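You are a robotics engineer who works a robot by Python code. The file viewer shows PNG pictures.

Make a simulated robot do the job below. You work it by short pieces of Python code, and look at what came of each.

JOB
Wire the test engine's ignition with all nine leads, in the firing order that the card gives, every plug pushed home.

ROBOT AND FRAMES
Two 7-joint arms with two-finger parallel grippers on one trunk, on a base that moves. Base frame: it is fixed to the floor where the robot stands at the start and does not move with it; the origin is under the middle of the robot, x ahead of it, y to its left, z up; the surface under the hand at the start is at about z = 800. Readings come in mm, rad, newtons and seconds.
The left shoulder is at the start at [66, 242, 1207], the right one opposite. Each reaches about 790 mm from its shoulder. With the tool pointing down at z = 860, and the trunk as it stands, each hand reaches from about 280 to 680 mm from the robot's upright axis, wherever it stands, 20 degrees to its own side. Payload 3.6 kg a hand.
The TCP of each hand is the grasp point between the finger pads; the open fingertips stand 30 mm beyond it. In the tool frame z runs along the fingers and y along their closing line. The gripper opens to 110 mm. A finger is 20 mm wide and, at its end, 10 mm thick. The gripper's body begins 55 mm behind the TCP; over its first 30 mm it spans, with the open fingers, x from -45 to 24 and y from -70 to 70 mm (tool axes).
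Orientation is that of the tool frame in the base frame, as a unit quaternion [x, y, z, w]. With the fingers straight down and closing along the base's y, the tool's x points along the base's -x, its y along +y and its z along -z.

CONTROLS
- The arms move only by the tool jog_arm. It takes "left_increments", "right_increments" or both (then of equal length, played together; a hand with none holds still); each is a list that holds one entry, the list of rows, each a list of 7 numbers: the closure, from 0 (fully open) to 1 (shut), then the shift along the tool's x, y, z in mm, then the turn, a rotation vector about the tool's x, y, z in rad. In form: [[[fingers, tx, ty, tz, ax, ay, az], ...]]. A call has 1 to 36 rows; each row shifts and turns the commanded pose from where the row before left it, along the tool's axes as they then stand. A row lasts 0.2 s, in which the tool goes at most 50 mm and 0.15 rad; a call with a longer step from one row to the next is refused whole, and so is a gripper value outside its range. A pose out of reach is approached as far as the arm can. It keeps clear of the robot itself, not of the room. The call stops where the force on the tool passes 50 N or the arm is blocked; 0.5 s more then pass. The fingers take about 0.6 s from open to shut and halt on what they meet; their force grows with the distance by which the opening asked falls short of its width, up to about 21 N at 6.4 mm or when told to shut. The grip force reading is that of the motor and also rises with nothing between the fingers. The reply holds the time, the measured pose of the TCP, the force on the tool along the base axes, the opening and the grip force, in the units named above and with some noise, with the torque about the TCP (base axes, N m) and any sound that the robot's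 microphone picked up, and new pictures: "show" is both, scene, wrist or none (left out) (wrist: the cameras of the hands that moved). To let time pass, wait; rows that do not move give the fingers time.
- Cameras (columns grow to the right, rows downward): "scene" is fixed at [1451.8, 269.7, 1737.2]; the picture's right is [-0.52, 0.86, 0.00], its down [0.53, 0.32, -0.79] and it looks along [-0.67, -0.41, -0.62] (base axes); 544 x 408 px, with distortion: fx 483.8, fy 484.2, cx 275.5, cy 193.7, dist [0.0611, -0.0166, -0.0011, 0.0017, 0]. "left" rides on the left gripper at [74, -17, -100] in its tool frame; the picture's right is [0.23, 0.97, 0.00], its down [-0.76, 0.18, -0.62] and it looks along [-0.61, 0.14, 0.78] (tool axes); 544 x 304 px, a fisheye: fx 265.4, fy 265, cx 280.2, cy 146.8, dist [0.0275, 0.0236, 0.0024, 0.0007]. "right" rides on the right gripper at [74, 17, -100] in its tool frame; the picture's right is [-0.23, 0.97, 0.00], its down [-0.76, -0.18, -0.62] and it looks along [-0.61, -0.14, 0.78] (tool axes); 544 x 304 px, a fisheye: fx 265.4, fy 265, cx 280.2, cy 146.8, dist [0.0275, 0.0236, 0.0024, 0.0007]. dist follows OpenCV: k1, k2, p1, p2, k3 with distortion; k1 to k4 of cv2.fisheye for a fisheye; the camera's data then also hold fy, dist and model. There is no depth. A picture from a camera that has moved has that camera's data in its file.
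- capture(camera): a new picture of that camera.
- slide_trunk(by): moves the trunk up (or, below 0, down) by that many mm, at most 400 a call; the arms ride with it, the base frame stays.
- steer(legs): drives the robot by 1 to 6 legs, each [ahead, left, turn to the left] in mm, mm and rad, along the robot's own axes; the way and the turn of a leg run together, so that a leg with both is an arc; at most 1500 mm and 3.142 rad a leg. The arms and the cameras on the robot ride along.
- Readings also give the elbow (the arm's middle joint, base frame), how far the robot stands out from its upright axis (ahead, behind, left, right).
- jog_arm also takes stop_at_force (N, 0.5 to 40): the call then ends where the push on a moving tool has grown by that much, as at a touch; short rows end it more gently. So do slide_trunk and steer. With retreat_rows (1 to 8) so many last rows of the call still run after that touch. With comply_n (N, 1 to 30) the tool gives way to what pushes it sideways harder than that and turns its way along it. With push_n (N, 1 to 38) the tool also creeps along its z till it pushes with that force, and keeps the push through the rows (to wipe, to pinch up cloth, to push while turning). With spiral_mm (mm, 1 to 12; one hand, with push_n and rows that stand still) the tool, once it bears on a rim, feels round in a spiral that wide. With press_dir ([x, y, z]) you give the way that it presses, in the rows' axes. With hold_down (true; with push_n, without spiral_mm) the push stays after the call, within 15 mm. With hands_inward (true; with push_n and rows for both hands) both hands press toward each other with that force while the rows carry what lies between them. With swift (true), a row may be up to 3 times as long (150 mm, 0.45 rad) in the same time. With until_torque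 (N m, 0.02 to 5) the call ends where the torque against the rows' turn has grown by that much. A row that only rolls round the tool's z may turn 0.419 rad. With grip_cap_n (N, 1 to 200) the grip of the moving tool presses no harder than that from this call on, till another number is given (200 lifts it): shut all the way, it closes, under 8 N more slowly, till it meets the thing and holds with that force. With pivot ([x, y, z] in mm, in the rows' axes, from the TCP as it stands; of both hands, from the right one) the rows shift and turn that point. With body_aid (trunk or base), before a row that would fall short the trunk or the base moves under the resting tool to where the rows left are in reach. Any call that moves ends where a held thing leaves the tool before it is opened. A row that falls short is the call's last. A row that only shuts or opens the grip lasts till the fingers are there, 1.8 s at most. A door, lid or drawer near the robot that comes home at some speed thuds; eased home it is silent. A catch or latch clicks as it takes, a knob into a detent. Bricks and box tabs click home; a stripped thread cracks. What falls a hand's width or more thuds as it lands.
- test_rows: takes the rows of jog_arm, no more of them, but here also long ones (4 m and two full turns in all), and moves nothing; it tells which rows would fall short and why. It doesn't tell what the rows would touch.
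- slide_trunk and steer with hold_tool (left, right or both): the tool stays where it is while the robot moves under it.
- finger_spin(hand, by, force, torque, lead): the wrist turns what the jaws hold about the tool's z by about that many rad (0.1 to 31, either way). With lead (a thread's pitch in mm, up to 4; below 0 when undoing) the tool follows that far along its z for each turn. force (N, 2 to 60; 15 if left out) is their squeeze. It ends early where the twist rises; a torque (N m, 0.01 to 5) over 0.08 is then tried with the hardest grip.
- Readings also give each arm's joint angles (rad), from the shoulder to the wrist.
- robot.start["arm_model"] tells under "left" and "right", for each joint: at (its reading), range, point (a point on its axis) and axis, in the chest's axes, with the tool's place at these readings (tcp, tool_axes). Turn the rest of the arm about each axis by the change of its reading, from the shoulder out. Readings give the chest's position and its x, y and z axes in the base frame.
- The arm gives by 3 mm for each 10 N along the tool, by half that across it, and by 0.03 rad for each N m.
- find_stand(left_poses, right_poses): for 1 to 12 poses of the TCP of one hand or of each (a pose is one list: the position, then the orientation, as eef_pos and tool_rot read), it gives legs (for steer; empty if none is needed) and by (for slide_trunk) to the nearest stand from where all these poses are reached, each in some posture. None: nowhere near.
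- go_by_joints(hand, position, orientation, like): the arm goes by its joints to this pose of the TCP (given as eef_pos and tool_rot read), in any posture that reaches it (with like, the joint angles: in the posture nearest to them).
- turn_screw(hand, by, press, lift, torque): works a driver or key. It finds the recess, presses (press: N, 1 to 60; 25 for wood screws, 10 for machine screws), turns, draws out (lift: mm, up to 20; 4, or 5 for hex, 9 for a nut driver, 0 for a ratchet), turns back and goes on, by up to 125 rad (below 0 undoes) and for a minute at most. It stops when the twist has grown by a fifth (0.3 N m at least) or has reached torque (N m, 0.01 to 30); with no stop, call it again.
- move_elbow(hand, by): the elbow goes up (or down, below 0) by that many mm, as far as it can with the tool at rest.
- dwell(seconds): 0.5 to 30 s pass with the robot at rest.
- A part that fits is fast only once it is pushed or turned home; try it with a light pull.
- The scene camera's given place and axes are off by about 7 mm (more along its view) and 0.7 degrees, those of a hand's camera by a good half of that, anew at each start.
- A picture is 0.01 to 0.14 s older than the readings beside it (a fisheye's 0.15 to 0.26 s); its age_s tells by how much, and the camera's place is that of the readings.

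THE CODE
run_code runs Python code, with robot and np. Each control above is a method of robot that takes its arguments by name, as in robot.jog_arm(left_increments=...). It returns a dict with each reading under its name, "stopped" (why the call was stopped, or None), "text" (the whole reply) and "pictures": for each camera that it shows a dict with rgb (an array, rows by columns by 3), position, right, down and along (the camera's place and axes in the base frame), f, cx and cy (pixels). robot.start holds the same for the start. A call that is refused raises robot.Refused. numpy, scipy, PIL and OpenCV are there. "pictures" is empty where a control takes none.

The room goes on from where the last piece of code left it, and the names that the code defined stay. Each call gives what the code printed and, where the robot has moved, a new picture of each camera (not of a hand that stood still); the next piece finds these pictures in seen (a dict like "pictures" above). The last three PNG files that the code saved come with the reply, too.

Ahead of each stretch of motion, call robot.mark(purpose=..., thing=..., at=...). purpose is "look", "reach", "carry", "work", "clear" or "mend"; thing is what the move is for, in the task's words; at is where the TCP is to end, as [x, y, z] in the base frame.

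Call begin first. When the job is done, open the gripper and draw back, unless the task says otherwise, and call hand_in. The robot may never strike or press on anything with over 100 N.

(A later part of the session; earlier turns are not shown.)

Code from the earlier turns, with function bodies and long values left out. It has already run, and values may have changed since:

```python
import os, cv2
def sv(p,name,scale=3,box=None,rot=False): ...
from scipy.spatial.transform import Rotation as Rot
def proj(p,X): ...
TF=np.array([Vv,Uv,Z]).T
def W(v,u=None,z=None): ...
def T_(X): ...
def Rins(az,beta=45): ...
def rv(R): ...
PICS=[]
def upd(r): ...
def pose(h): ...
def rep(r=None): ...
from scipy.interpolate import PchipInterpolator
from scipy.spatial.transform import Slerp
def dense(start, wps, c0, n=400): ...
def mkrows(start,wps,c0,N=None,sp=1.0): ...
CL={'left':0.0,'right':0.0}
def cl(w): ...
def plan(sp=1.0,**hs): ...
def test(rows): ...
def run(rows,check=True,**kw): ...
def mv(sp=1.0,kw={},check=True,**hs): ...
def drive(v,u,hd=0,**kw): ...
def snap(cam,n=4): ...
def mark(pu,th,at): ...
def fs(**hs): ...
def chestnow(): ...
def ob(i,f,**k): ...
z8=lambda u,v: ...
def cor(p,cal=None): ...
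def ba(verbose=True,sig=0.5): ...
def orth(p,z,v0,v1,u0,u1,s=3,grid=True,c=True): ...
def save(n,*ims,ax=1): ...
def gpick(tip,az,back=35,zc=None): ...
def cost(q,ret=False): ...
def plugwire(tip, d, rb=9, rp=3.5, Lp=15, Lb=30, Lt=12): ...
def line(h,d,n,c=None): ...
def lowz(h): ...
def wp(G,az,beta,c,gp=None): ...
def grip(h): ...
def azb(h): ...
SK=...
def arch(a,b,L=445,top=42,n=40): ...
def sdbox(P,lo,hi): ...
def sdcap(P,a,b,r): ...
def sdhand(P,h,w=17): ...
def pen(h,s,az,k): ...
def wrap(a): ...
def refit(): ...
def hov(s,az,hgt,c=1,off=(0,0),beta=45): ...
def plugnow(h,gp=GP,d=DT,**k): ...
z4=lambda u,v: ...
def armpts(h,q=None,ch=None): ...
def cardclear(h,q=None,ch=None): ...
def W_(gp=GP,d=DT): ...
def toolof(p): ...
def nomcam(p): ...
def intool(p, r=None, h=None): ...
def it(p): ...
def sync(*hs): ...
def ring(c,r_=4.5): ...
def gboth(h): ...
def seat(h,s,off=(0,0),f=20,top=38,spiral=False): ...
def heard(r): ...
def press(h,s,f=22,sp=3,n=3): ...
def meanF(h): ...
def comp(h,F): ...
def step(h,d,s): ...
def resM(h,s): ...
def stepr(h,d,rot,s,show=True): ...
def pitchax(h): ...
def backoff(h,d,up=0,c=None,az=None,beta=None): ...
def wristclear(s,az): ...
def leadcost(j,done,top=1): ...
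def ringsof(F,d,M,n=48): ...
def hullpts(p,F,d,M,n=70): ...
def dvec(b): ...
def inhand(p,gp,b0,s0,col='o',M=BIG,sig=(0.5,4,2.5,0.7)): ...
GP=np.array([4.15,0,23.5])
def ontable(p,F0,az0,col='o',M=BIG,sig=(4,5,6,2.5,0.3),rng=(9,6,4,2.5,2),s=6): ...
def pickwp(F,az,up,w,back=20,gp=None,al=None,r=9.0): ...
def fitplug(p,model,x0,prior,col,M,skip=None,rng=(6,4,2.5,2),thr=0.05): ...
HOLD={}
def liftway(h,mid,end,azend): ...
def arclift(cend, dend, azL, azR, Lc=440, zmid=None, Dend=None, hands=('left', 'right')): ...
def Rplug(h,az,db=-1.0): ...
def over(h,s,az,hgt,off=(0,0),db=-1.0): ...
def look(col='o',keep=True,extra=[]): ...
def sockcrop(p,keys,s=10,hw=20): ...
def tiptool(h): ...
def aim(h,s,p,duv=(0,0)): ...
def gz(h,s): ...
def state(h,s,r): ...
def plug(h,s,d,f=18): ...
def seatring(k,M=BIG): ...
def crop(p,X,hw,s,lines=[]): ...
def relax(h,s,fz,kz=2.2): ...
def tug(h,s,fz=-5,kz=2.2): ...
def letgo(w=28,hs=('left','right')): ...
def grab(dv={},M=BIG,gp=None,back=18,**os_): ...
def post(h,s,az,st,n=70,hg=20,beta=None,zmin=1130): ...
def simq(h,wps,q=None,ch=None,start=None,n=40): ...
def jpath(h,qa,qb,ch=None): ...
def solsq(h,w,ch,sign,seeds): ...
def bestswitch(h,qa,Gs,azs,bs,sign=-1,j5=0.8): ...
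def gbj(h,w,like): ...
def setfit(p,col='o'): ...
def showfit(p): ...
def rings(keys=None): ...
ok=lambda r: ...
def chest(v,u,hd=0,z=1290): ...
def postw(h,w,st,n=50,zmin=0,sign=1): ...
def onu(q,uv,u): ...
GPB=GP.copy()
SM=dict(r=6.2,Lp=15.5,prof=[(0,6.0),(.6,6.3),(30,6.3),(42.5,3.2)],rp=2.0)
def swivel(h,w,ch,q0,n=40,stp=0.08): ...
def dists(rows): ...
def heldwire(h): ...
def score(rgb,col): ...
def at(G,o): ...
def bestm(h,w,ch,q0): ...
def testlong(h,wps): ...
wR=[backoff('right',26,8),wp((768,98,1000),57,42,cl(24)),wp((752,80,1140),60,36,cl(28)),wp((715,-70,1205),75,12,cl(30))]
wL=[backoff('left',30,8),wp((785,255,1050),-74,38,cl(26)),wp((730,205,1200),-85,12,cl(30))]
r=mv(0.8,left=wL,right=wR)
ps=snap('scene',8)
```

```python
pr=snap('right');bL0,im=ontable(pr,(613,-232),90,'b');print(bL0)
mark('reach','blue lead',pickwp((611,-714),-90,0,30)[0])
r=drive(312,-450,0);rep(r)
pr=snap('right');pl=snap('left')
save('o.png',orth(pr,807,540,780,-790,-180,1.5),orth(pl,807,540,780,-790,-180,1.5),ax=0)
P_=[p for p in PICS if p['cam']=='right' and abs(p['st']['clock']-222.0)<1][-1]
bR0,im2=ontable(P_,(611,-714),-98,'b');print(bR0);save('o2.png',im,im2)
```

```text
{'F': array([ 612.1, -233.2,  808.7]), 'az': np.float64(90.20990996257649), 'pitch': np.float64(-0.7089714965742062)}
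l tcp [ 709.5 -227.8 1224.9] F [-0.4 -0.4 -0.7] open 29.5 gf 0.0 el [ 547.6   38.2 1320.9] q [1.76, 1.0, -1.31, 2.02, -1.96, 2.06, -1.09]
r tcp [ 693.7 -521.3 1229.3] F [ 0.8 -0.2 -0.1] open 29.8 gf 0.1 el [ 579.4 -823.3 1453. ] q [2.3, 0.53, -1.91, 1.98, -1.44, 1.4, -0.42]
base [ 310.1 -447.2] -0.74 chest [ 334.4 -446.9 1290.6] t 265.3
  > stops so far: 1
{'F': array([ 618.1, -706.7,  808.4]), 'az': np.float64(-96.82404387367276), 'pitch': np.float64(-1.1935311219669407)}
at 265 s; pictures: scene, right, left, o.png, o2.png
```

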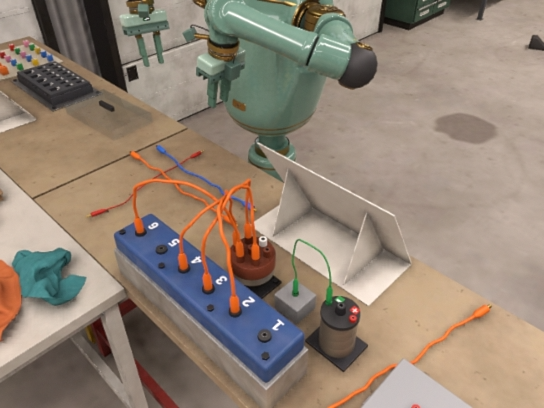

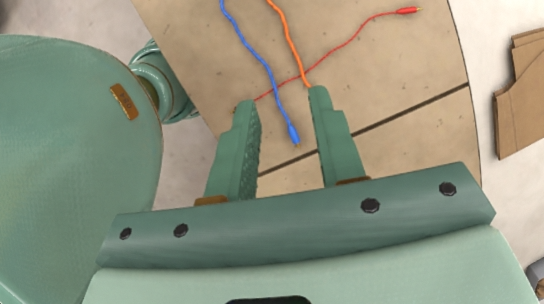

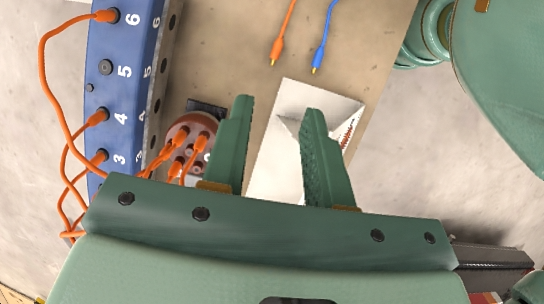

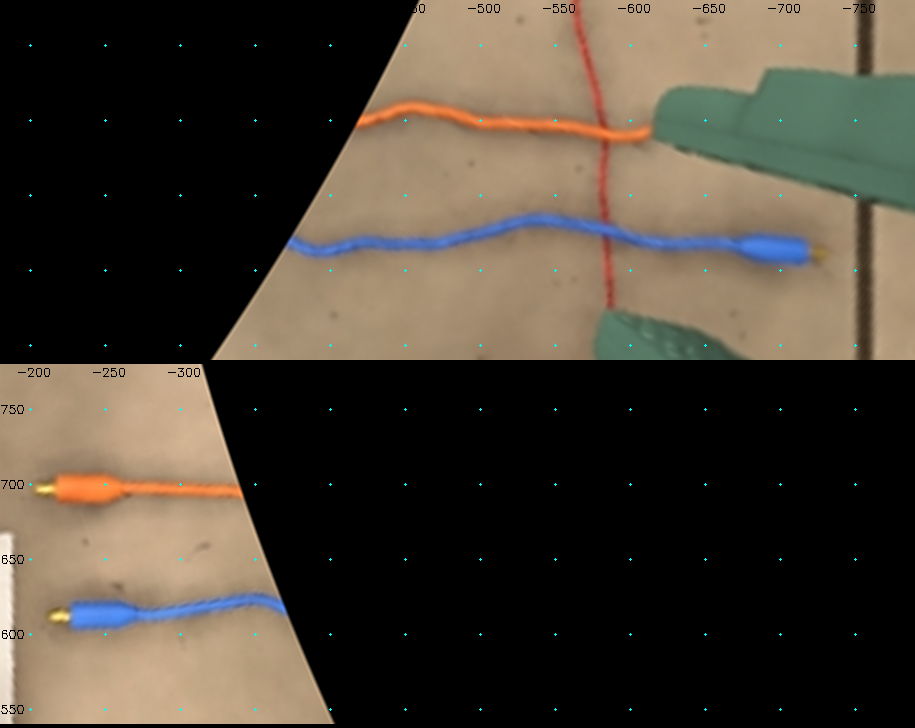

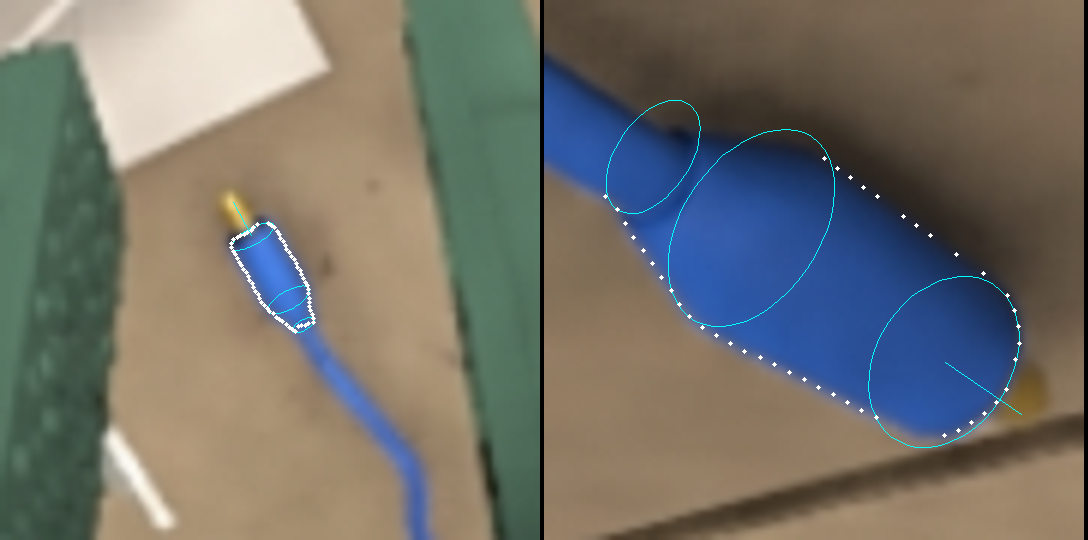

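```python
bR0,im2=ontable(pr,(612,-715),-94,'b');print(bR0)
wL=[wp((680,-285,1100),-88,-14,cl(30)),wp((625,-275,940),-90,-38,cl(30)),pickwp(bL0['F']+[0,2,0],bL0['az'],40,30)]
wR=[wp((660,-640,1080),82,-14,cl(30)),wp((620,-692,935),86,-38,cl(30)),pickwp(bR0['F'],bR0['az'],40,30)]
for h,w in(('left',wL),('right',wR)):
    for q,e in simq(h,w,n=7): pt,t=armpts(h,q);print('  ',np.round(q,2).tolist(),round(e,1),pt[3],pt[5],cardclear(h,q))
rows=plan(0.85,left=wL,right=wR);print(len(rows['left']),test(rows))
rows2=plan(0.85,left=wL+[pickwp(bL0['F'],bL0['az'],0,30,18)],right=wR+[pickwp(bR0['F'],bR0['az'],0,30,18)]);print(test(rows2))
q=simq('left',wL+[pickwp(bL0['F'],bL0['az'],0,30,18)])[-1][0];print(cardclear('left',q))
```

```text
{'F': array([ 612.9, -712.9,  808.7]), 'az': np.float64(-95.18163092503436), 'pitch': np.float64(-0.412000432249893)}
   [1.76, 0.99, -1.3, 2.02, -1.96, 2.06, -1.09] 0.0 [ 550.9   38.8 1319.8] [ 705.9 -188.3 1410.6] 214
   [1.77, 0.82, -1.44, 2.08, -2.12, 2.13, -0.95] 0.1 [ 591.2   -0.2 1323.7] [ 697.2 -265.1 1373.1] 209
   [1.76, 0.65, -1.6, 2.1, -2.26, 2.2, -0.85] 0.1 [ 622.7  -42.3 1320. ] [ 684.2 -325.2 1319.1] 195
   [1.7, 0.54, -1.77, 2.12, -2.4, 2.23, -0.75] 0.1 [ 640.9  -73.7 1300. ] [ 663.1 -358.  1249.6] 154
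   [1.59, 0.39, -1.95, 2.07, -2.53, 2.26, -0.64] 0.1 [ 655.5 -114.6 1263.2] [ 636.9 -386.6 1165.9] 120
   [1.46, 0.25, -2.1, 1.92, -2.62, 2.26, -0.58] 0.2 [ 658.  -156.2 1218.5] [ 620.6 -407.7 1080.1] 77
   [1.31, 0.17, -2.23, 1.71, -2.68, 2.23, -0.57] 0.1 [ 645.9 -179.7 1171.6] [ 612.7 -406.9  995.2] 36
   [2.3, 0.53, -1.91, 1.98, -1.44, 1.4, -0.42] 0.0 [ 579.4 -826.2 1453.6] [ 684.  -559.1 1415.3] 421
   [2.31, 0.58, -2.05, 2.08, -1.54, 1.46, -0.51] 0.1 [ 572.9 -841.2 1449.1] [ 679.5 -583.1 1373.2] 421
   [2.29, 0.57, -2.21, 2.16, -1.67, 1.48, -0.51] 0.1 [ 579.5 -839.  1441.7] [ 671.6 -593.7 1318.8] 411
   [2.21, 0.47, -2.34, 2.2, -1.82, 1.48, -0.42] 0.1 [ 603.3 -814.1 1425.9] [ 658.3 -589.2 1252.2] 391
   [2.05, 0.31, -2.48, 2.18, -1.97, 1.48, -0.26] 0.2 [ 636.4 -771.4 1388. ] [ 638.5 -579.5 1171.5] 355
   [1.83, 0.14, -2.57, 2.02, -2.05, 1.53, -0.18] 0.3 [ 660.8 -719.5 1322.7] [ 628.5 -558.7 1084.2] 319
   [1.55, 0.06, -2.57, 1.74, -2.17, 1.7, -0.26] 0.3 [ 659.3 -696.1 1235.4] [ 629.  -537.5  995.2] 299
13 every row is in reach
every row is in reach
16
at 265 s; pictures: scene
```

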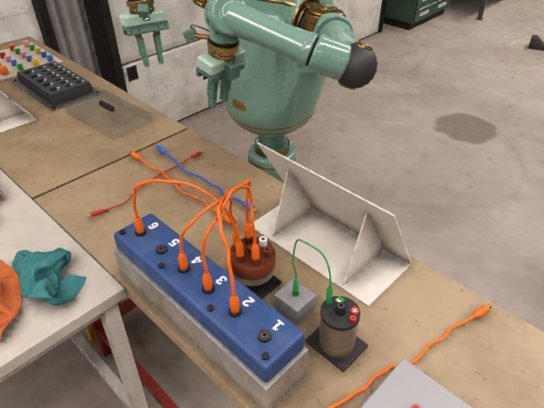

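```python
r=upd(robot.move_elbow(hand='left',by=70))
for q,e in simq('left',wL+[pickwp(bL0['F'],bL0['az'],0,30,18)],n=5): pt,t=armpts('left',q);print('  ',np.round(q,2).tolist(),round(e,1),pt[3],pt[5],cardclear('left',q))
r=mv(0.85,left=wL,right=wR);rep(r);print(cardclear('left'))
pl=snap('left');pr=snap('right')
oL,im=ontable(pl,bL0['F'],bL0['az'],'b');oR,im2=ontable(pr,bR0['F'],bR0['az'],'b');print(oL,oR);save('o.png',im,im2)
q=simq('left',[pickwp(oL['F'],oL['az'],0,30,18)])[-1][0];print(cardclear('left',q))
```

```text
[2.21, 0.98, -1.88, 2.01, -1.64, 1.7, -1.02] 0.0 [ 528.1   38.1 1390.9] [ 708.5 -187.4 1410.3] 256
   [2.14, 0.64, -1.99, 2.09, -1.82, 1.72, -0.71] 0.0 [ 596.8  -41.8 1409.4] [ 689.9 -307.  1340. ] 207
   [1.98, 0.36, -2.17, 2.11, -2.01, 1.74, -0.45] 0.0 [ 645.3 -119.7 1377.6] [ 655.2 -366.5 1226.5] 143
   [1.7, 0.07, -2.38, 1.92, -2.14, 1.77, -0.28] 0.0 [ 669.3 -207.9 1291.3] [ 621.2 -406.2 1085.9] 128
   [1.39, -0.07, -2.55, 1.55, -2.2, 1.73, -0.3] 0.0 [ 650.3 -246.1 1192.9] [ 612.7 -407.   955.1] 76
l tcp [ 612.  -266.4  866.3] F [ 0.  -0.2  0.5] open 29.5 gf 0.1 el [ 662.3 -230.5 1217.4] q [1.48, -0.01, -2.48, 1.7, -2.24, 1.83, -0.3]
r tcp [ 615.9 -678.6  867.7] F [ 0.1  0.2 -0.2] open 29.8 gf 0.1 el [ 656.7 -714.6 1221.4] q [1.49, 0.13, -2.49, 1.74, -2.29, 1.82, -0.32]
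base [ 310.1 -446.9] -0.74 chest [ 333.4 -446.5 1291.1] t 269.7
  > left joints allow a turn about the tool's z of: [2.618, -3.665]
  > right joints allow a turn about the tool's z of: [3.665, -2.618]
  > stops so far: 1
84
{'F': array([ 611.4, -231.3,  808.7]), 'az': np.float64(90.979587463753), 'pitch': np.float64(0.49151600692338177)} {'F': array([ 612.1, -707.2,  808.4]), 'az': np.float64(-95.58734542253349), 'pitch': np.float64(1.6434554958214393)}
66
at 270 s; pictures: scene, right, left, o.png
```

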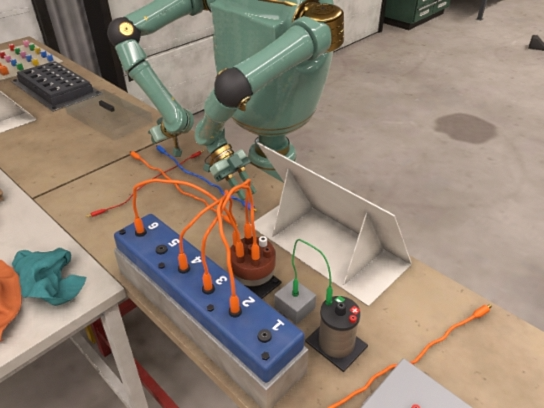

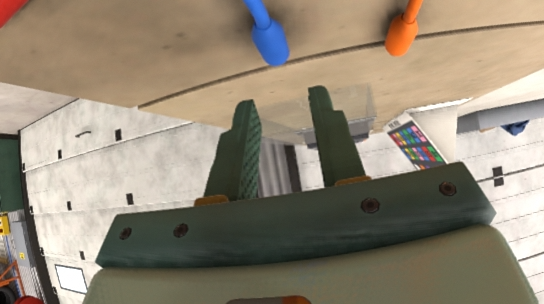

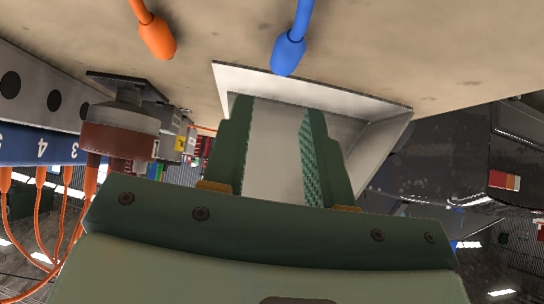

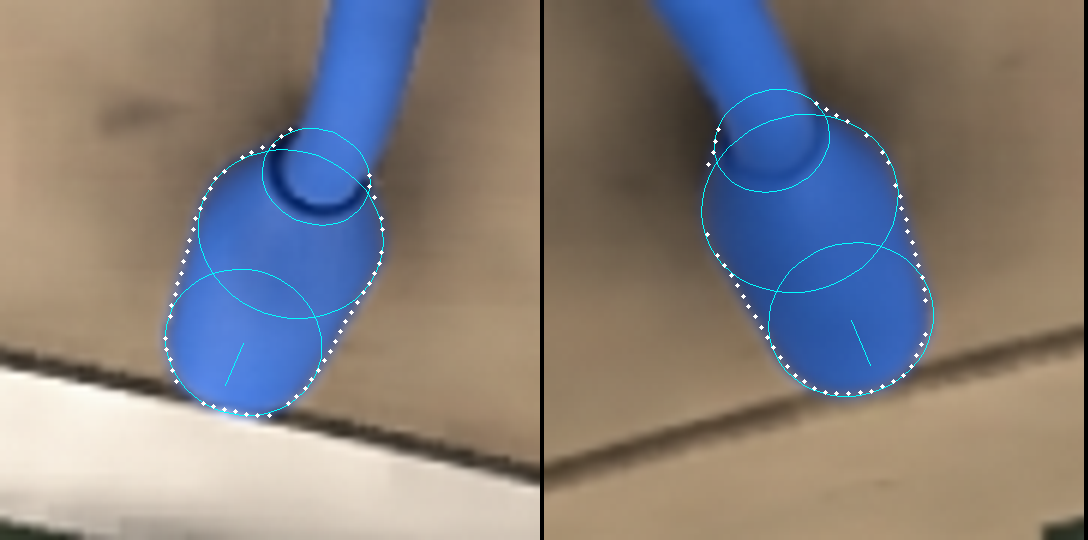

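```python
oR['F'][1]=-711
rows=plan(0.5,left=[pickwp(oL['F'],oL['az'],0,30,18)],right=[pickwp(oR['F'],oR['az'],0,30,18)]);print(test(rows))
r=grab(left=oL,right=oR);rep(r);print(cardclear('left'))
ww=arclift((740,-470,1000),-90,-75,65,Lc=410)
for h in ww: print(h,[np.round(T_(w[0]+w[1]@GP)).tolist() for w in ww[h]])
```

```text
every row is in reach
left low 802.4 Fz -0.9
right low 801.2 Fz 0.2
left G [ 611.3 -250.   808.4] low 799.7 s 20.7 open 16.7 F [ 0.5 -0.6  5.6]
right G [ 613.4 -693.3  808.8] low 800.1 s 19.7 open 16.2 F [-0.9  0.3  2.5]
l tcp [ 611.5 -264.8  827.2] F [ 0.5 -0.6  5.6] open 16.7 gf 20.9 el [ 649.6 -225.9 1178.1] q [1.35, 0.0, -2.47, 1.56, -2.33, 1.85, -0.36]
r tcp [ 614.8 -678.7  827.6] F [-0.9  0.3  2.5] open 16.2 gf 20.8 el [ 645.7 -705.5 1187.3] q [1.38, 0.11, -2.49, 1.6, -2.33, 1.8, -0.35]
base [ 310.1 -446.9] -0.74 chest [ 333.5 -445.3 1289.8] t 271.5
  > left joints allow a turn about the tool's z of: [2.618, -3.665]
  > right joints allow a turn about the tool's z of: [3.665, -2.618]
  > stops so far: 1
56
left [[611.0, -252.0, 829.0], [627.0, -255.0, 866.0], [656.0, -273.0, 908.0], [704.0, -305.0, 962.0], [740.0, -342.0, 1000.0]]
right [[613.0, -691.0, 830.0], [629.0, -688.0, 866.0], [658.0, -669.0, 908.0], [704.0, -636.0, 962.0], [740.0, -598.0, 1000.0]]
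at 272 s; pictures: scene, right, left
```

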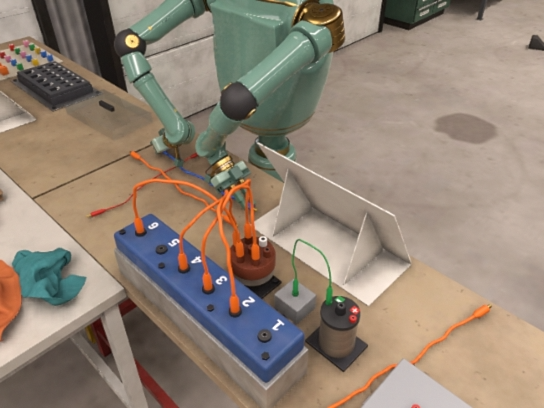

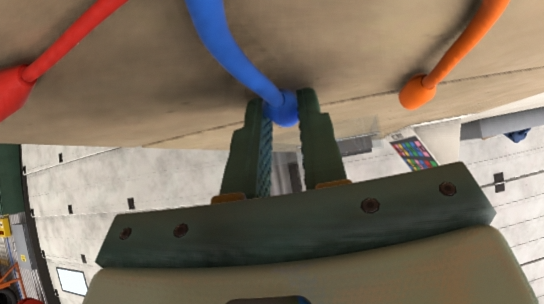

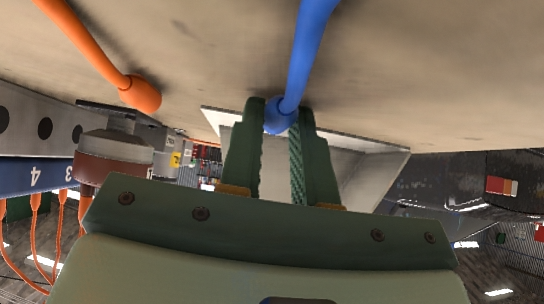

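```python
gl,gr=grip('left'),grip('right');(aL,bL),(aR,bR)=azb('left'),azb('right')
wL=[wp(gl+[0,-3,21],aL,-40,1),wp((630,-272,868),-88,-23,1),wp((670,-305,930),-84,0,1),wp((730,-310,1050),-72,28,1),wp((770,-280,1160),-60,42,1),wp((780,-262,1218),-55,42,1)]
wR=[wp(gr+[0,2,21],aR,-40,1),wp((630,-700,868),82,-23,1),wp((668,-692,930),70,0,1),wp((725,-622,1050),38,28,1),wp((758,-545,1160),-8,42,1),wp((760,-522,1218),-45,42,1)]
for h,w in(('left',wL),('right',wR)):
    for q,e in simq(h,w,n=9): pt,t=armpts(h,q);print('  ',np.round(q,2).tolist(),round(e,1),pt[3],pt[5],cardclear(h,q))
def syncplan(sp,**hs):
    # same waypoint count for both hands: pass the waypoints together
    st={h:pose(h) for h in hs};Ls=np.max([np.diff(dense(st[h],w,1)[0]) for h,w in hs.items()],0);s=np.r_[0,np.cumsum(Ls)]
    F={h:(PchipInterpolator(s,np.array([st[h][0]]+[x[0] for x in w])@TF),Slerp(s,Rot.from_matrix([st[h][1]]+[x[1] for x in w])),[CL[h]]+[x[2] for x in w]) for h,w in hs.items()}
    N=max(2,int(s[-1]/sp))
    while True:
        t=np.arange(1,N+1)/N;e=min(0.3,2.0/N);g=np.where(t<e,t*t/(2*e),np.where(t>1-e,(1-e)-(1-t)**2/(2*e),t-e/2))/(1-e);out={}
        for h in hs:
            p,R=st[h];rows=[]
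            for x in np.clip(g*s[-1],0,s[-1]):
                p2=TF@F[h][0](x);R2=F[h][1](x).as_matrix();rows.append([float(np.clip(np.interp(x,s,F[h][2]),0,1))]+list(map(float,R.T@(p2-p)))+list(map(float,rv(R.T@R2))));p,R=p2,R2
            out[h]=rows
        a=np.concatenate(list(out.values()))
        if np.linalg.norm(a[:,1:4],axis=1).max()<=49*sp and np.linalg.norm(a[:,4:],axis=1).max()<=0.147*max(sp,0.6): return out
        N+=1
rows=syncplan(0.9,left=wL,right=wR);print(len(rows['left']),test(rows),dists(rows))
```

```text
[1.35, -0.0, -2.47, 1.56, -2.32, 1.85, -0.36] 0.0 [ 648.2 -226.7 1178.4] [ 613.9 -406.3  953.9] 57
   [1.48, 0.19, -2.36, 1.83, -2.37, 1.72, -0.26] 0.0 [ 659.1 -168.  1218.6] [ 616.8 -374.7 1020.3] 54
   [1.56, 0.37, -2.24, 1.97, -2.36, 1.59, -0.27] 0.1 [ 653.1 -114.3 1245.6] [ 635.5 -347.  1074.2] 59
   [1.59, 0.54, -2.11, 2.04, -2.29, 1.45, -0.31] 0.1 [ 637.1  -68.4 1260.3] [ 657.3 -321.  1120.2] 72
   [1.61, 0.72, -1.98, 2.09, -2.19, 1.31, -0.36] 0.1 [ 610.4  -21.8 1270.2] [ 676.2 -282.4 1162.6] 69
   [1.63, 0.88, -1.85, 2.11, -2.05, 1.19, -0.39] 0.1 [ 579.1   16.  1277.4] [ 689.6 -241.5 1204.4] 82
   [1.64, 1.0, -1.71, 2.12, -1.88, 1.08, -0.41] 0.1 [ 550.5   41.9 1284.4] [ 698.2 -204.4 1247.6] 115
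   [1.7, 1.13, -1.59, 2.12, -1.75, 1.05, -0.38] 0.1 [ 518.6   64.  1297.5] [ 698.8 -162.6 1303.2] 168
   [1.84, 1.16, -1.51, 2.07, -1.7, 1.18, -0.35] 0.1 [ 506.5   69.4 1319.8] [ 696.2 -142.6 1373.9] 230
   [1.38, 0.12, -2.49, 1.6, -2.33, 1.8, -0.35] 0.0 [ 645.4 -708.9 1186.9] [ 628.3 -537.7  954.3] 302
   [1.59, 0.5, -2.37, 1.98, -2.38, 1.55, -0.28] 0.0 [ 630.8 -821.1 1253.3] [ 638.  -610.6 1054.8] 371
   [1.69, 0.83, -2.22, 2.09, -2.26, 1.34, -0.33] 0.0 [ 575.3 -904.5 1282. ] [ 661.9 -676.7 1126. ] 442
   [1.73, 1.02, -2.06, 2.18, -2.18, 1.22, -0.16] 0.2 [ 531.8 -942.  1290.6] [ 663.  -707.6 1182.9] 466
   [1.73, 1.05, -1.89, 2.28, -2.28, 1.16, 0.3] 0.0 [ 527.  -945.3 1294.7] [ 647.8 -690.5 1229.9] 451
   [1.79, 0.87, -1.8, 2.36, -2.56, 1.44, 0.83] 0.0 [ 568.7 -909.7 1314.5] [ 627.  -629.7 1270.9] 411
   [1.9, 0.57, -1.76, 2.3, -2.71, 1.84, 1.19] 0.0 [ 618.1 -835.2 1354.1] [ 615.1 -549.8 1306.1] 364
   [2.01, 0.32, -1.74, 2.1, -2.67, 2.17, 1.36] 0.0 [ 635.2 -761.4 1394.5] [ 626.  -477.1 1341.3] 336
   [2.11, 0.13, -1.76, 1.81, -2.58, 2.41, 1.42] 0.0 [ 632.1 -702.9 1423.8] [ 656.8 -418.9 1374. ] 326
26 every row is in reach [442, 439, 436, 432, 421, 407, 395, 387, 379, 367, 352, 335, 320, 308, 298, 289, 281, 274, 269, 265, 263, 262, 261, 260, 261, 261]
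at 272 s; pictures: scene
```

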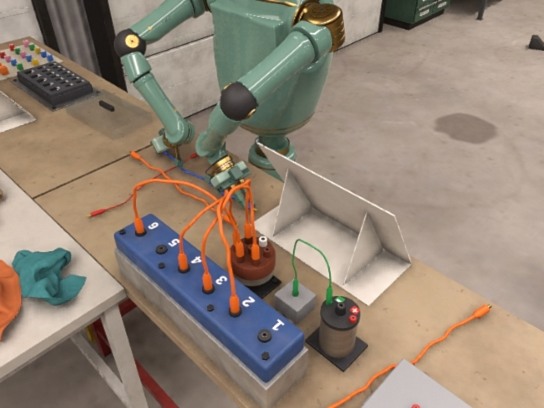

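```python
mark('carry','blue lead',wp(SK['TC']+[0,0,20],-45,42,1)[0])
r=run(rows);rep(r);look('B')
print(testlong('right',[wp(G,-45,42,1) for G in[(760,-522,1100),(775,-540,1000),(793,-556,960),(793,-556,935)]]))
```

```text
l tcp [ 768.1 -244.9 1232. ] F [ 0.8 -0.1 -0.4] open 16.4 gf 20.5 el [ 503.1   72.2 1319.8] q [1.81, 1.18, -1.49, 2.08, -1.69, 1.19, -0.36]
r tcp [ 746.2 -510.7 1232.6] F [-0.4 -0.4 -1.2] open 16.2 gf 21.5 el [ 623.9 -701.1 1443.4] q [2.17, 0.12, -1.83, 1.82, -2.43, 2.27, 1.53]
base [ 310.1 -446.9] -0.74 chest [ 333.2 -445.9 1292. ] t 277.2
  > left joints allow a turn about the tool's z of: [2.618, -3.316]
  > right joints allow a turn about the tool's z of: [1.745, -4.712]
  > stops so far: 1
left e,tilt,s,y [-0.2, 4.4, 17.3, -0.6] table pitch 1.2 e by height -0.3
right e,tilt,s,y [-0.1, -0.9, 18.8, -0.0] table pitch 2.3 e by height 0.1
every row is in reach
at 277 s; pictures: scene, right, left, o.png
```

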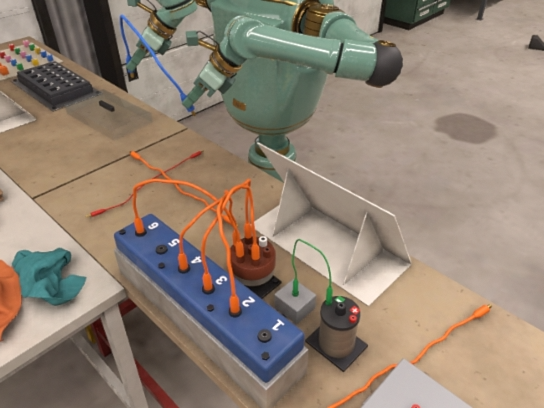

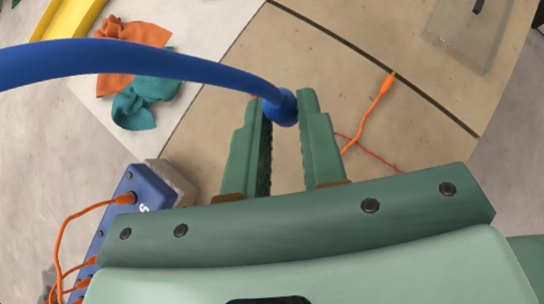

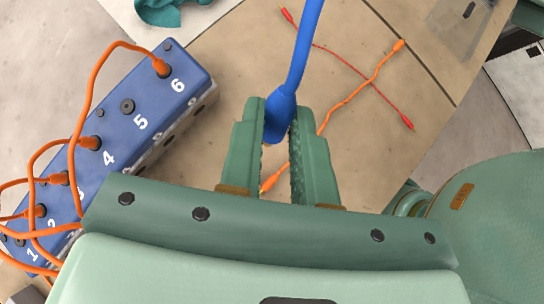

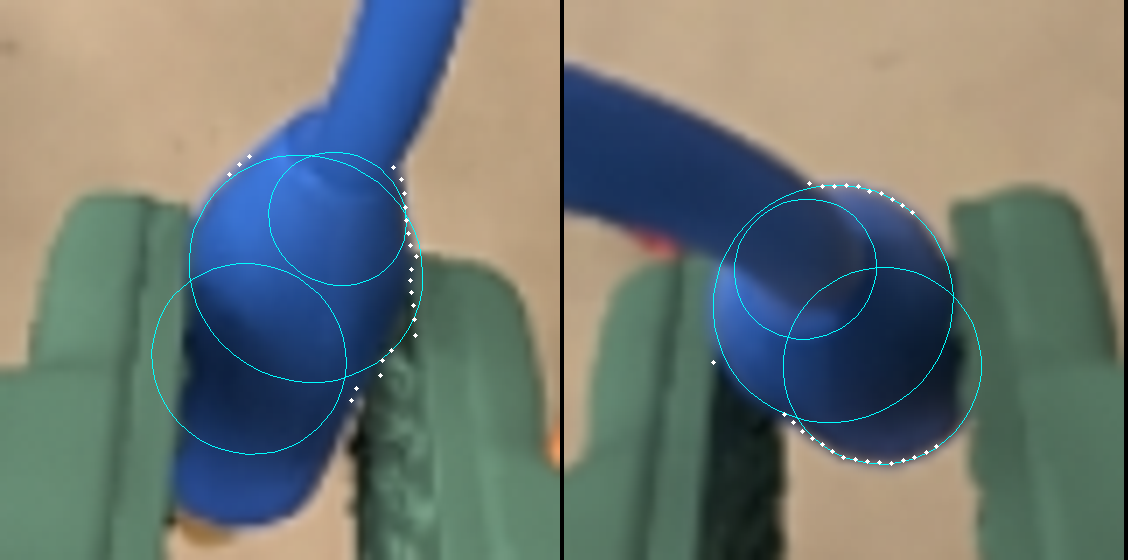

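```python
pl,pr=PICS[-2],PICS[-1]
def refitplug(p,col,b0):
    h=p['cam'];H=HOLD[h];H['fit'],im=inhand(p,H['gp'],b0,H['s']-(3.5 if h=='left' else 1),col,H['M'],sig=(4,8,1.5,0.7));print(h,H['fit']['x'],H['fit']['beta']);return im
ims=[refitplug(pl,'B',62)]
ps=snap('scene',8)
ims.append(crop(ps,grip('left'),28,10,heldwire('left')));ims.append(crop(ps,grip('right'),28,9,heldwire('right')))
save('o.png',*ims)
```

```text
left [-1.5  0.9 18.3 -1. ] 62.89016968185652
at 277 s; pictures: o.png
```

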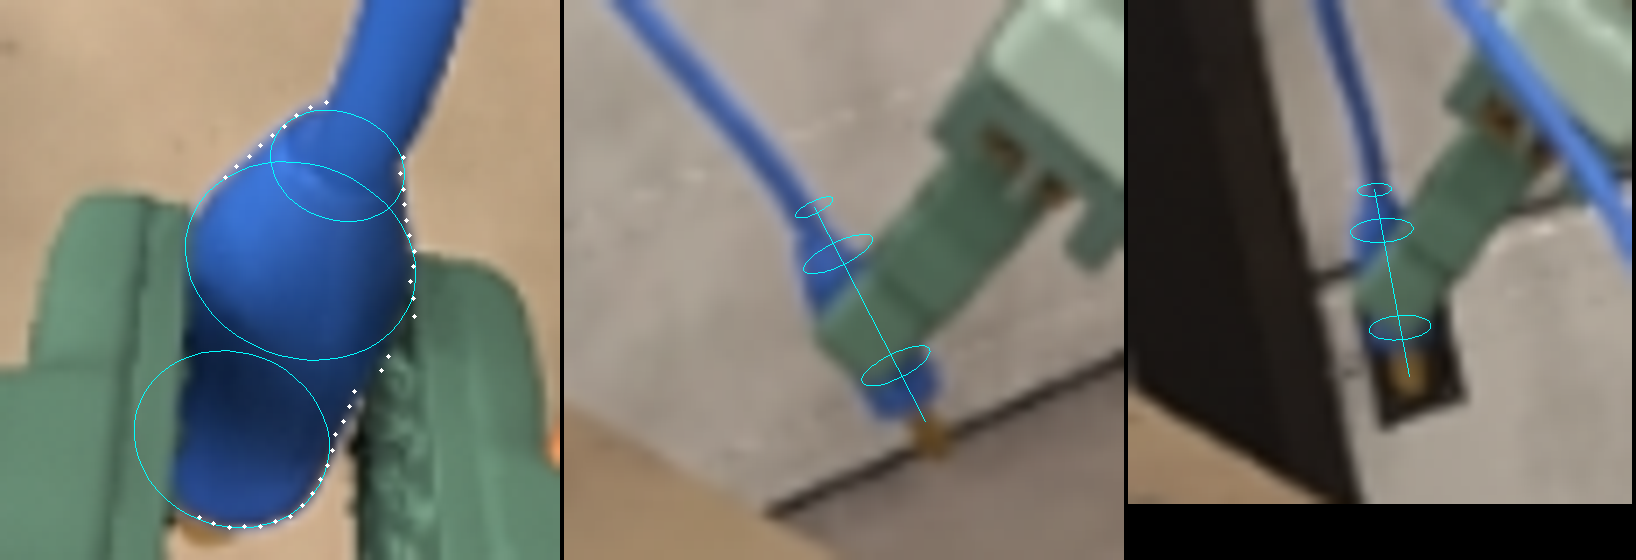

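```python
sv(ps,'o.png',7,(100,0,270,130))
for az in(-42,-60):
  for u in(40,90):
    print(az,u,bestm('left',wp(SK['coilc']+[0,0,22],az,62,1),chest(320,u,0,1290),[1.0,1.1,-1.3,1.9,-1.9,.7,-.3]))
```

```text
-42 40 (np.float64(0.57), [0.07, 0.71, -0.29, 1.94, -2.25, 0.75, -0.66], array([ 394.5,  477.8, 1045.8]), 80)
-42 90 (np.float64(0.38), [0.13, 0.63, -0.41, 1.97, -2.49, 0.77, -0.48], array([ 409.2,  506.9, 1032.4]), 80)
-60 40 (np.float64(0.78), [1.19, 1.1, -1.77, 1.73, -0.26, 0.31, -1.96], array([ 513.3,  547.7, 1211.4]), 121)
-60 90 (np.float64(0.73), [1.2, 1.01, -1.79, 1.79, -0.3, 0.15, -1.8], array([ 535.3,  581.5, 1202.7]), 122)
at 277 s; pictures: o.png
```

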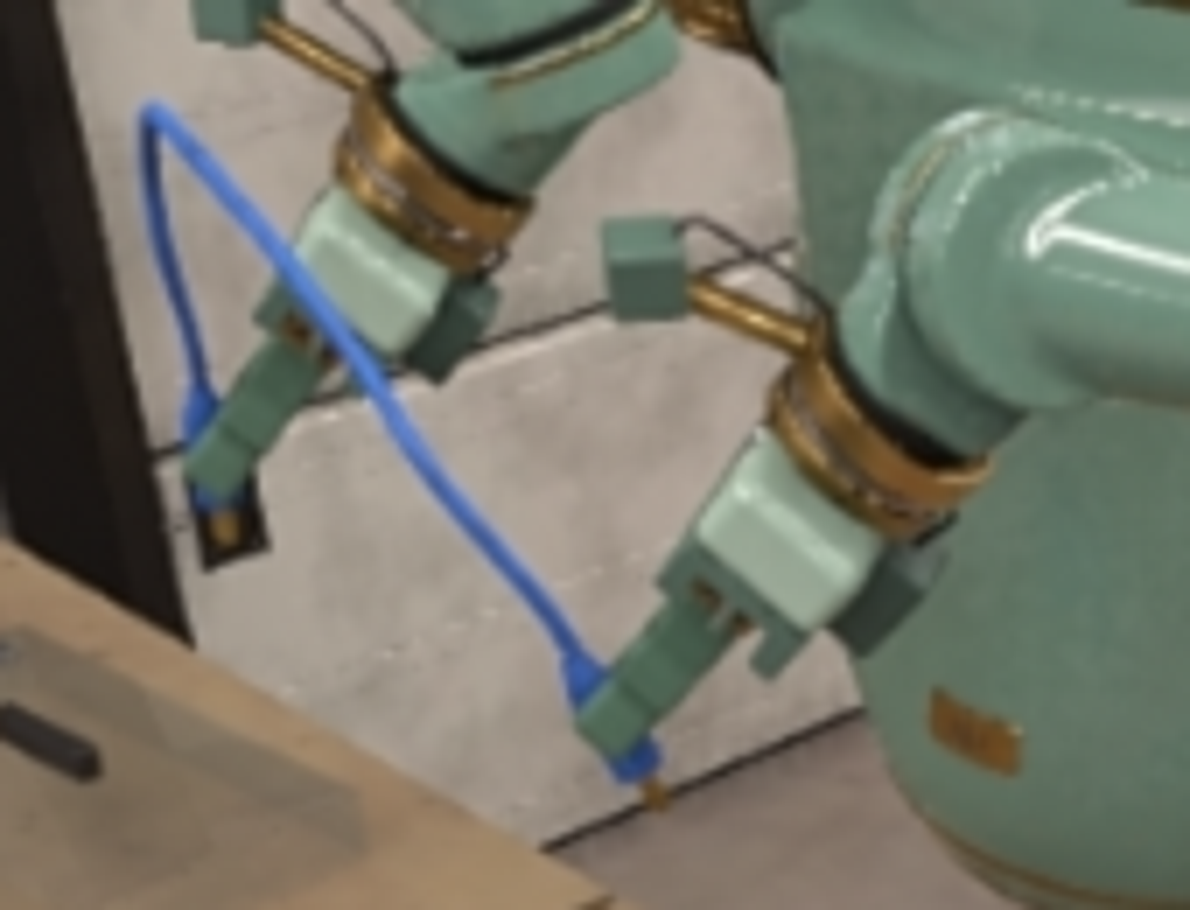

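```python
r=drive(318,70,0);rep(r)
pl=snap('left');save('o.png',showfit(pl))
for azl in(-55,-70):
    oL_=over('left','coilc',azl,36,db=-1.0)
    wL=[at((790,262,1130),oL_),at((800,243,1050),oL_),oL_,over('left','coilc',azl,-15,db=-1.0)]
    for q,e in simq('left',wL,n=6): pt,t=armpts('left',q);print('  ',np.round(q,2).tolist(),round(e,1),pt[3],pt[5],cardclear('left',q))
oR_=over('right','TC',-45,36)
wR=[at((770,55,1160),oR_),at((772,52,1020),oR_),at((785,-10,1000),oR_),oR_,over('right','TC',-45,-15)]
for q,e in simq('right',wR,n=8): pt,t=armpts('right',q);print('  ',np.round(q,2).tolist(),round(e,1),pt[3],pt[5],cardclear('right',q))
print(testlong('right',wR))
```

```text
l tcp [ 779.1  275.8 1232.4] F [ 0.5 -0.3  0.9] open 16.4 gf 21.1 el [ 510.3  588.1 1319.1] q [1.81, 1.18, -1.49, 2.08, -1.69, 1.19, -0.37]
r tcp [ 756.4    7.4 1233.7] F [0.1 0.3 0.5] open 16.2 gf 20.8 el [ 636.1 -184.2 1441.1] q [2.17, 0.12, -1.83, 1.82, -2.43, 2.27, 1.53]
base [315.2  68.8] -0.74 chest [ 343.7   71.3 1293.6] t 281.4
  > stops so far: 1
   [1.81, 1.18, -1.49, 2.07, -1.69, 1.19, -0.38] 0.0 [ 513.2  588.3 1318.8] [ 707.4  380.7 1373.7] 262
   [1.61, 1.29, -1.5, 2.15, -1.65, 0.82, -0.36] 0.3 [ 483.1  603.6 1290.4] [ 691.6  403.1 1302.8] 213
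   [1.4, 1.34, -1.53, 2.14, -1.52, 0.43, -0.47] 0.0 [ 467.5  608.5 1268.7] [ 680.9  417.8 1225. ] 166
   [1.3, 1.24, -1.61, 2.07, -1.6, 0.29, -0.42] 0.1 [ 489.   597.8 1248.7] [ 688.1  403.6 1168.4] 128
   [1.19, 1.15, -1.64, 1.96, -1.56, 0.16, -0.49] 0.3 [ 506.9  584.2 1223.3] [ 693.9  394.4 1110. ] 107
   [0.87, 1.06, -1.4, 1.82, -1.3, 0.18, -0.92] 0.2 [ 499.4  570.2 1173.1] [ 694.2  394.3 1051. ] 109
   [1.81, 1.18, -1.49, 2.07, -1.69, 1.19, -0.38] 0.0 [ 513.2  588.3 1318.8] [ 707.4  380.7 1373.7] 262
   [1.62, 1.26, -1.47, 2.05, -1.48, 0.94, -0.63] 0.0 [ 491.9  599.9 1292.7] [ 711.9  413.  1315.5] 232
   [1.4, 1.27, -1.45, 1.97, -1.14, 0.75, -1.08] 0.0 [ 485.3  601.6 1267.4] [ 722.   436.4 1244.2] 199
   [1.25, 1.2, -1.46, 1.89, -1.01, 0.65, -1.28] 0.2 [ 498.9  592.2 1241.7] [ 730.6  429.9 1180.2] 165
   [1.11, 1.1, -1.45, 1.77, -0.94, 0.58, -1.44] 0.2 [ 514.3  576.4 1209.8] [ 737.5  418.  1115.5] 141
   [0.94, 1.01, -1.4, 1.62, -0.85, 0.58, -1.66] 0.2 [ 517.8  560.  1173.4] [ 738.   417.5 1050.9] 143
   [2.17, 0.12, -1.83, 1.82, -2.43, 2.27, 1.53] 0.0 [ 634.6 -182.8 1443.3] [ 666.2   96.6 1375.1] 230
   [2.07, -0.03, -1.83, 1.68, -2.45, 2.26, 1.58] 0.1 [ 646.  -135.2 1416.3] [ 668.9  143.9 1343.2] 199
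   [1.97, -0.08, -1.86, 1.65, -2.5, 2.22, 1.64] 0.0 [ 655.7 -122.  1384.9] [ 670.8  154.3 1300.4] 158
   [1.84, -0.1, -1.93, 1.64, -2.58, 2.16, 1.74] 0.1 [ 664.8 -116.5 1342.5] [ 671.3  153.6 1238.7] 101
   [1.72, -0.11, -1.99, 1.6, -2.64, 2.1, 1.8] 0.0 [ 667.8 -112.1 1305.9] [ 672.2  151.9 1187.5] 59
   [1.69, -0.02, -2.03, 1.67, -2.68, 2.06, 1.83] 0.0 [ 672.2 -142.  1296.2] [ 678.3  117.4 1168.1] 50
   [1.67, 0.11, -2.06, 1.69, -2.72, 1.97, 1.82] 0.0 [ 673.2 -183.7 1287.6] [ 703.6   69.6 1151. ] 61
   [1.55, 0.09, -2.1, 1.59, -2.78, 1.9, 1.87] 0.0 [ 670.5 -175.5 1249.4] [ 703.8   69.4 1099. ] 35
every row is in reach
at 281 s; pictures: scene, right, left, o.png
```

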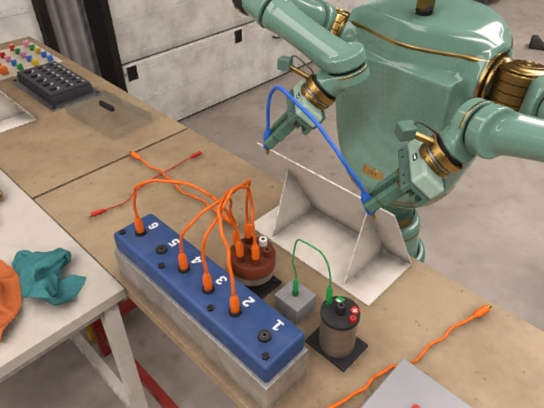

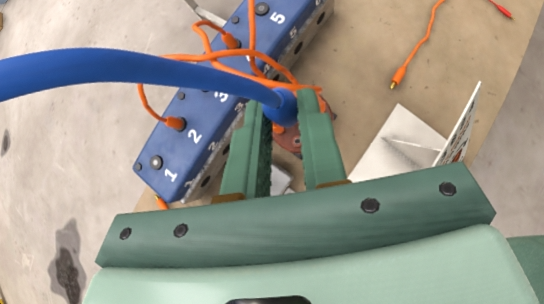

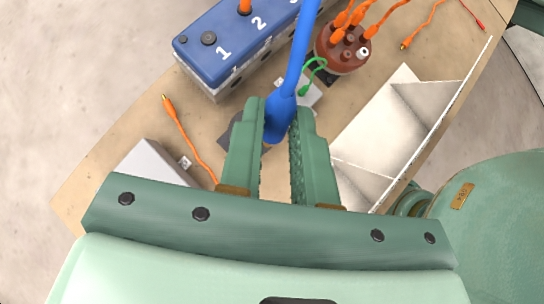

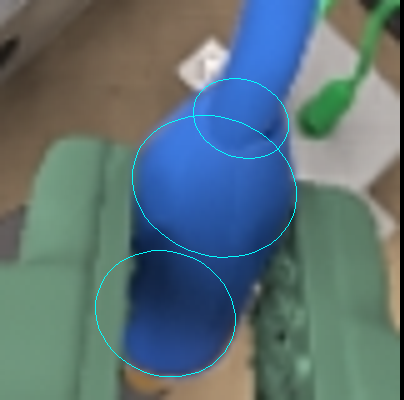

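```python
oL_=over('left','coilc',-68,32,db=-1.0)
Rm=Rins(-60,48)
wL=[(W(785,252,1170)-Rm@GP,Rm,1),at((800,243,1055),oL_),oL_]
wR=[at((770,52,1180),oR_),at((770,52,1080),oR_),at((772,50,1028),oR_)]
rows=syncplan(0.6,left=wL,right=wR);print(len(rows['left']),test(rows),dists(rows))
mark('carry','blue lead',oL_[0])
r=run(rows);rep(r);print(cardclear('left'),cardclear('right'))
pl=snap('left',6);pr=snap('right',6);ps=snap('scene',8)
save('o.png',sockcrop(pl,['coilc']),showfit(pl),showfit(pr),crop(ps,SK['coilc']+[0,0,35],25,8,heldwire('left')+rings(['coilc'])))
```

```text
11 every row is in reach [258, 232, 206, 200, 198, 197, 196, 195, 194, 193, 193]
l tcp [ 793.9  258.9 1008.2] F [ 0.1 -0.3 -1. ] open 16.4 gf 21.3 el [ 510.3  576.2 1198.3] q [1.01, 1.09, -1.4, 1.77, -0.98, 0.52, -1.41]
r tcp [ 758.6   63.6 1043. ] F [-1.1  0.  -0.3] open 16.2 gf 20.8 el [ 666.1 -109.2 1317.7] q [1.77, -0.13, -2.04, 1.61, -2.55, 2.03, 1.87]
base [315.2  68.6] -0.74 chest [ 344.5   71.8 1293.7] t 284.0
  > left joints allow a turn about the tool's z of: [1.745, -5.585]
  > right joints allow a turn about the tool's z of: [1.222, -5.061]
  > stops so far: 1
134 60
at 284 s; pictures: scene, right, left, o.png
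```

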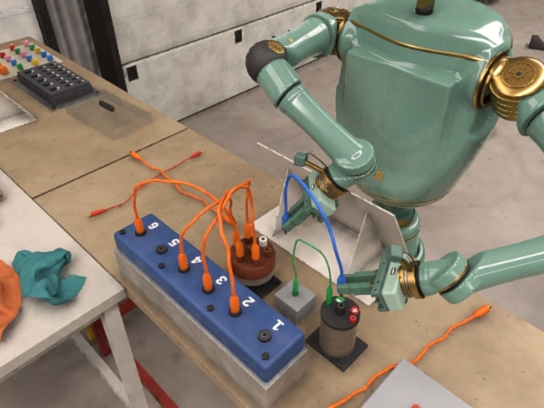

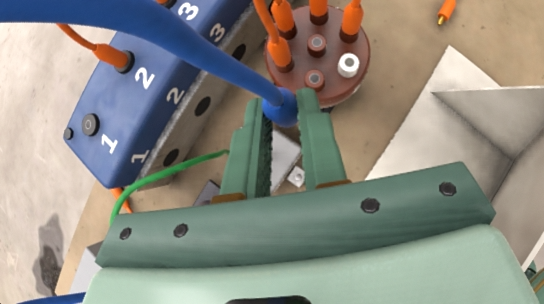

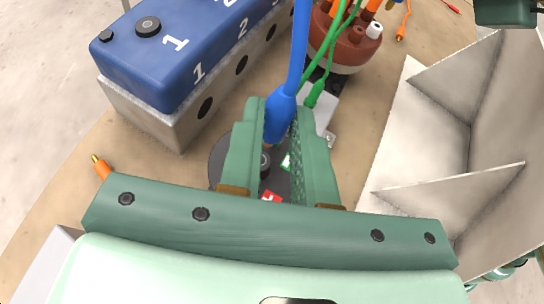

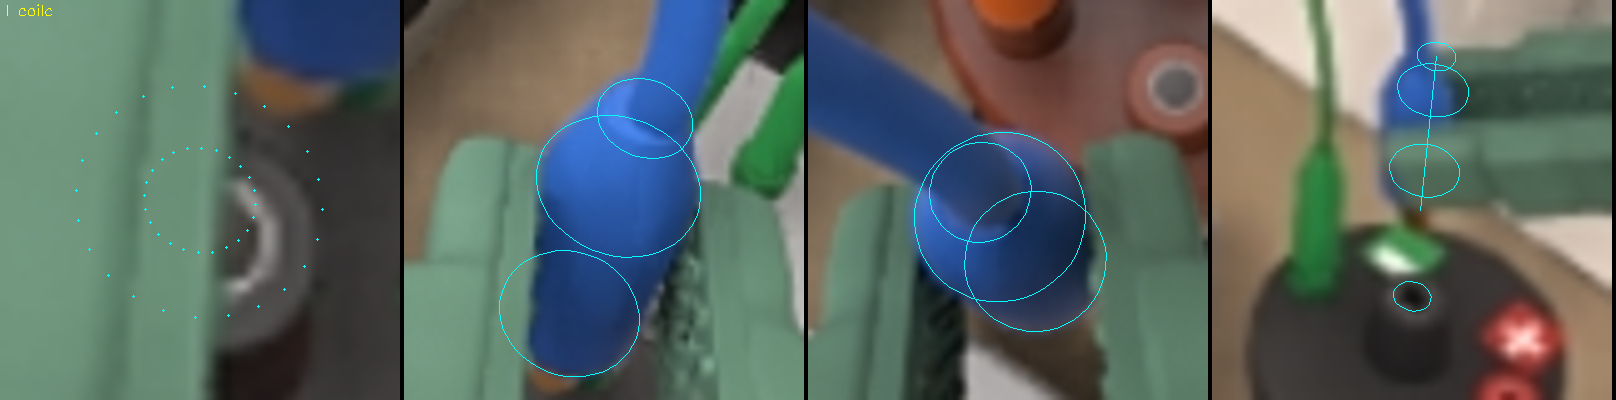

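```python
def zoomat(p,X,hw,s):
    q=cor(p);c=proj(q,W(X));t=np.array([[1/s,0,c[0]-hw],[0,1/s,c[1]-hw]])
    im=cv2.warpAffine(p['rgb'],t,(2*hw*s,2*hw*s),flags=cv2.INTER_CUBIC|cv2.WARP_INVERSE_MAP)
    im=(255*(im/255.)**0.7).astype(np.uint8);return im,(lambda x,y:np.array([c[0]-hw+x/s,c[1]-hw+y/s]))
ps=snap('scene',16)
a,fS=zoomat(ps,SK['coilc']+[0,0,40],25,16);b,fL=zoomat(pl,SK['coilc']+[0,0,25],25,16)
save('o.png',a,b)
```

```text
at 284 s; pictures: o.png
```

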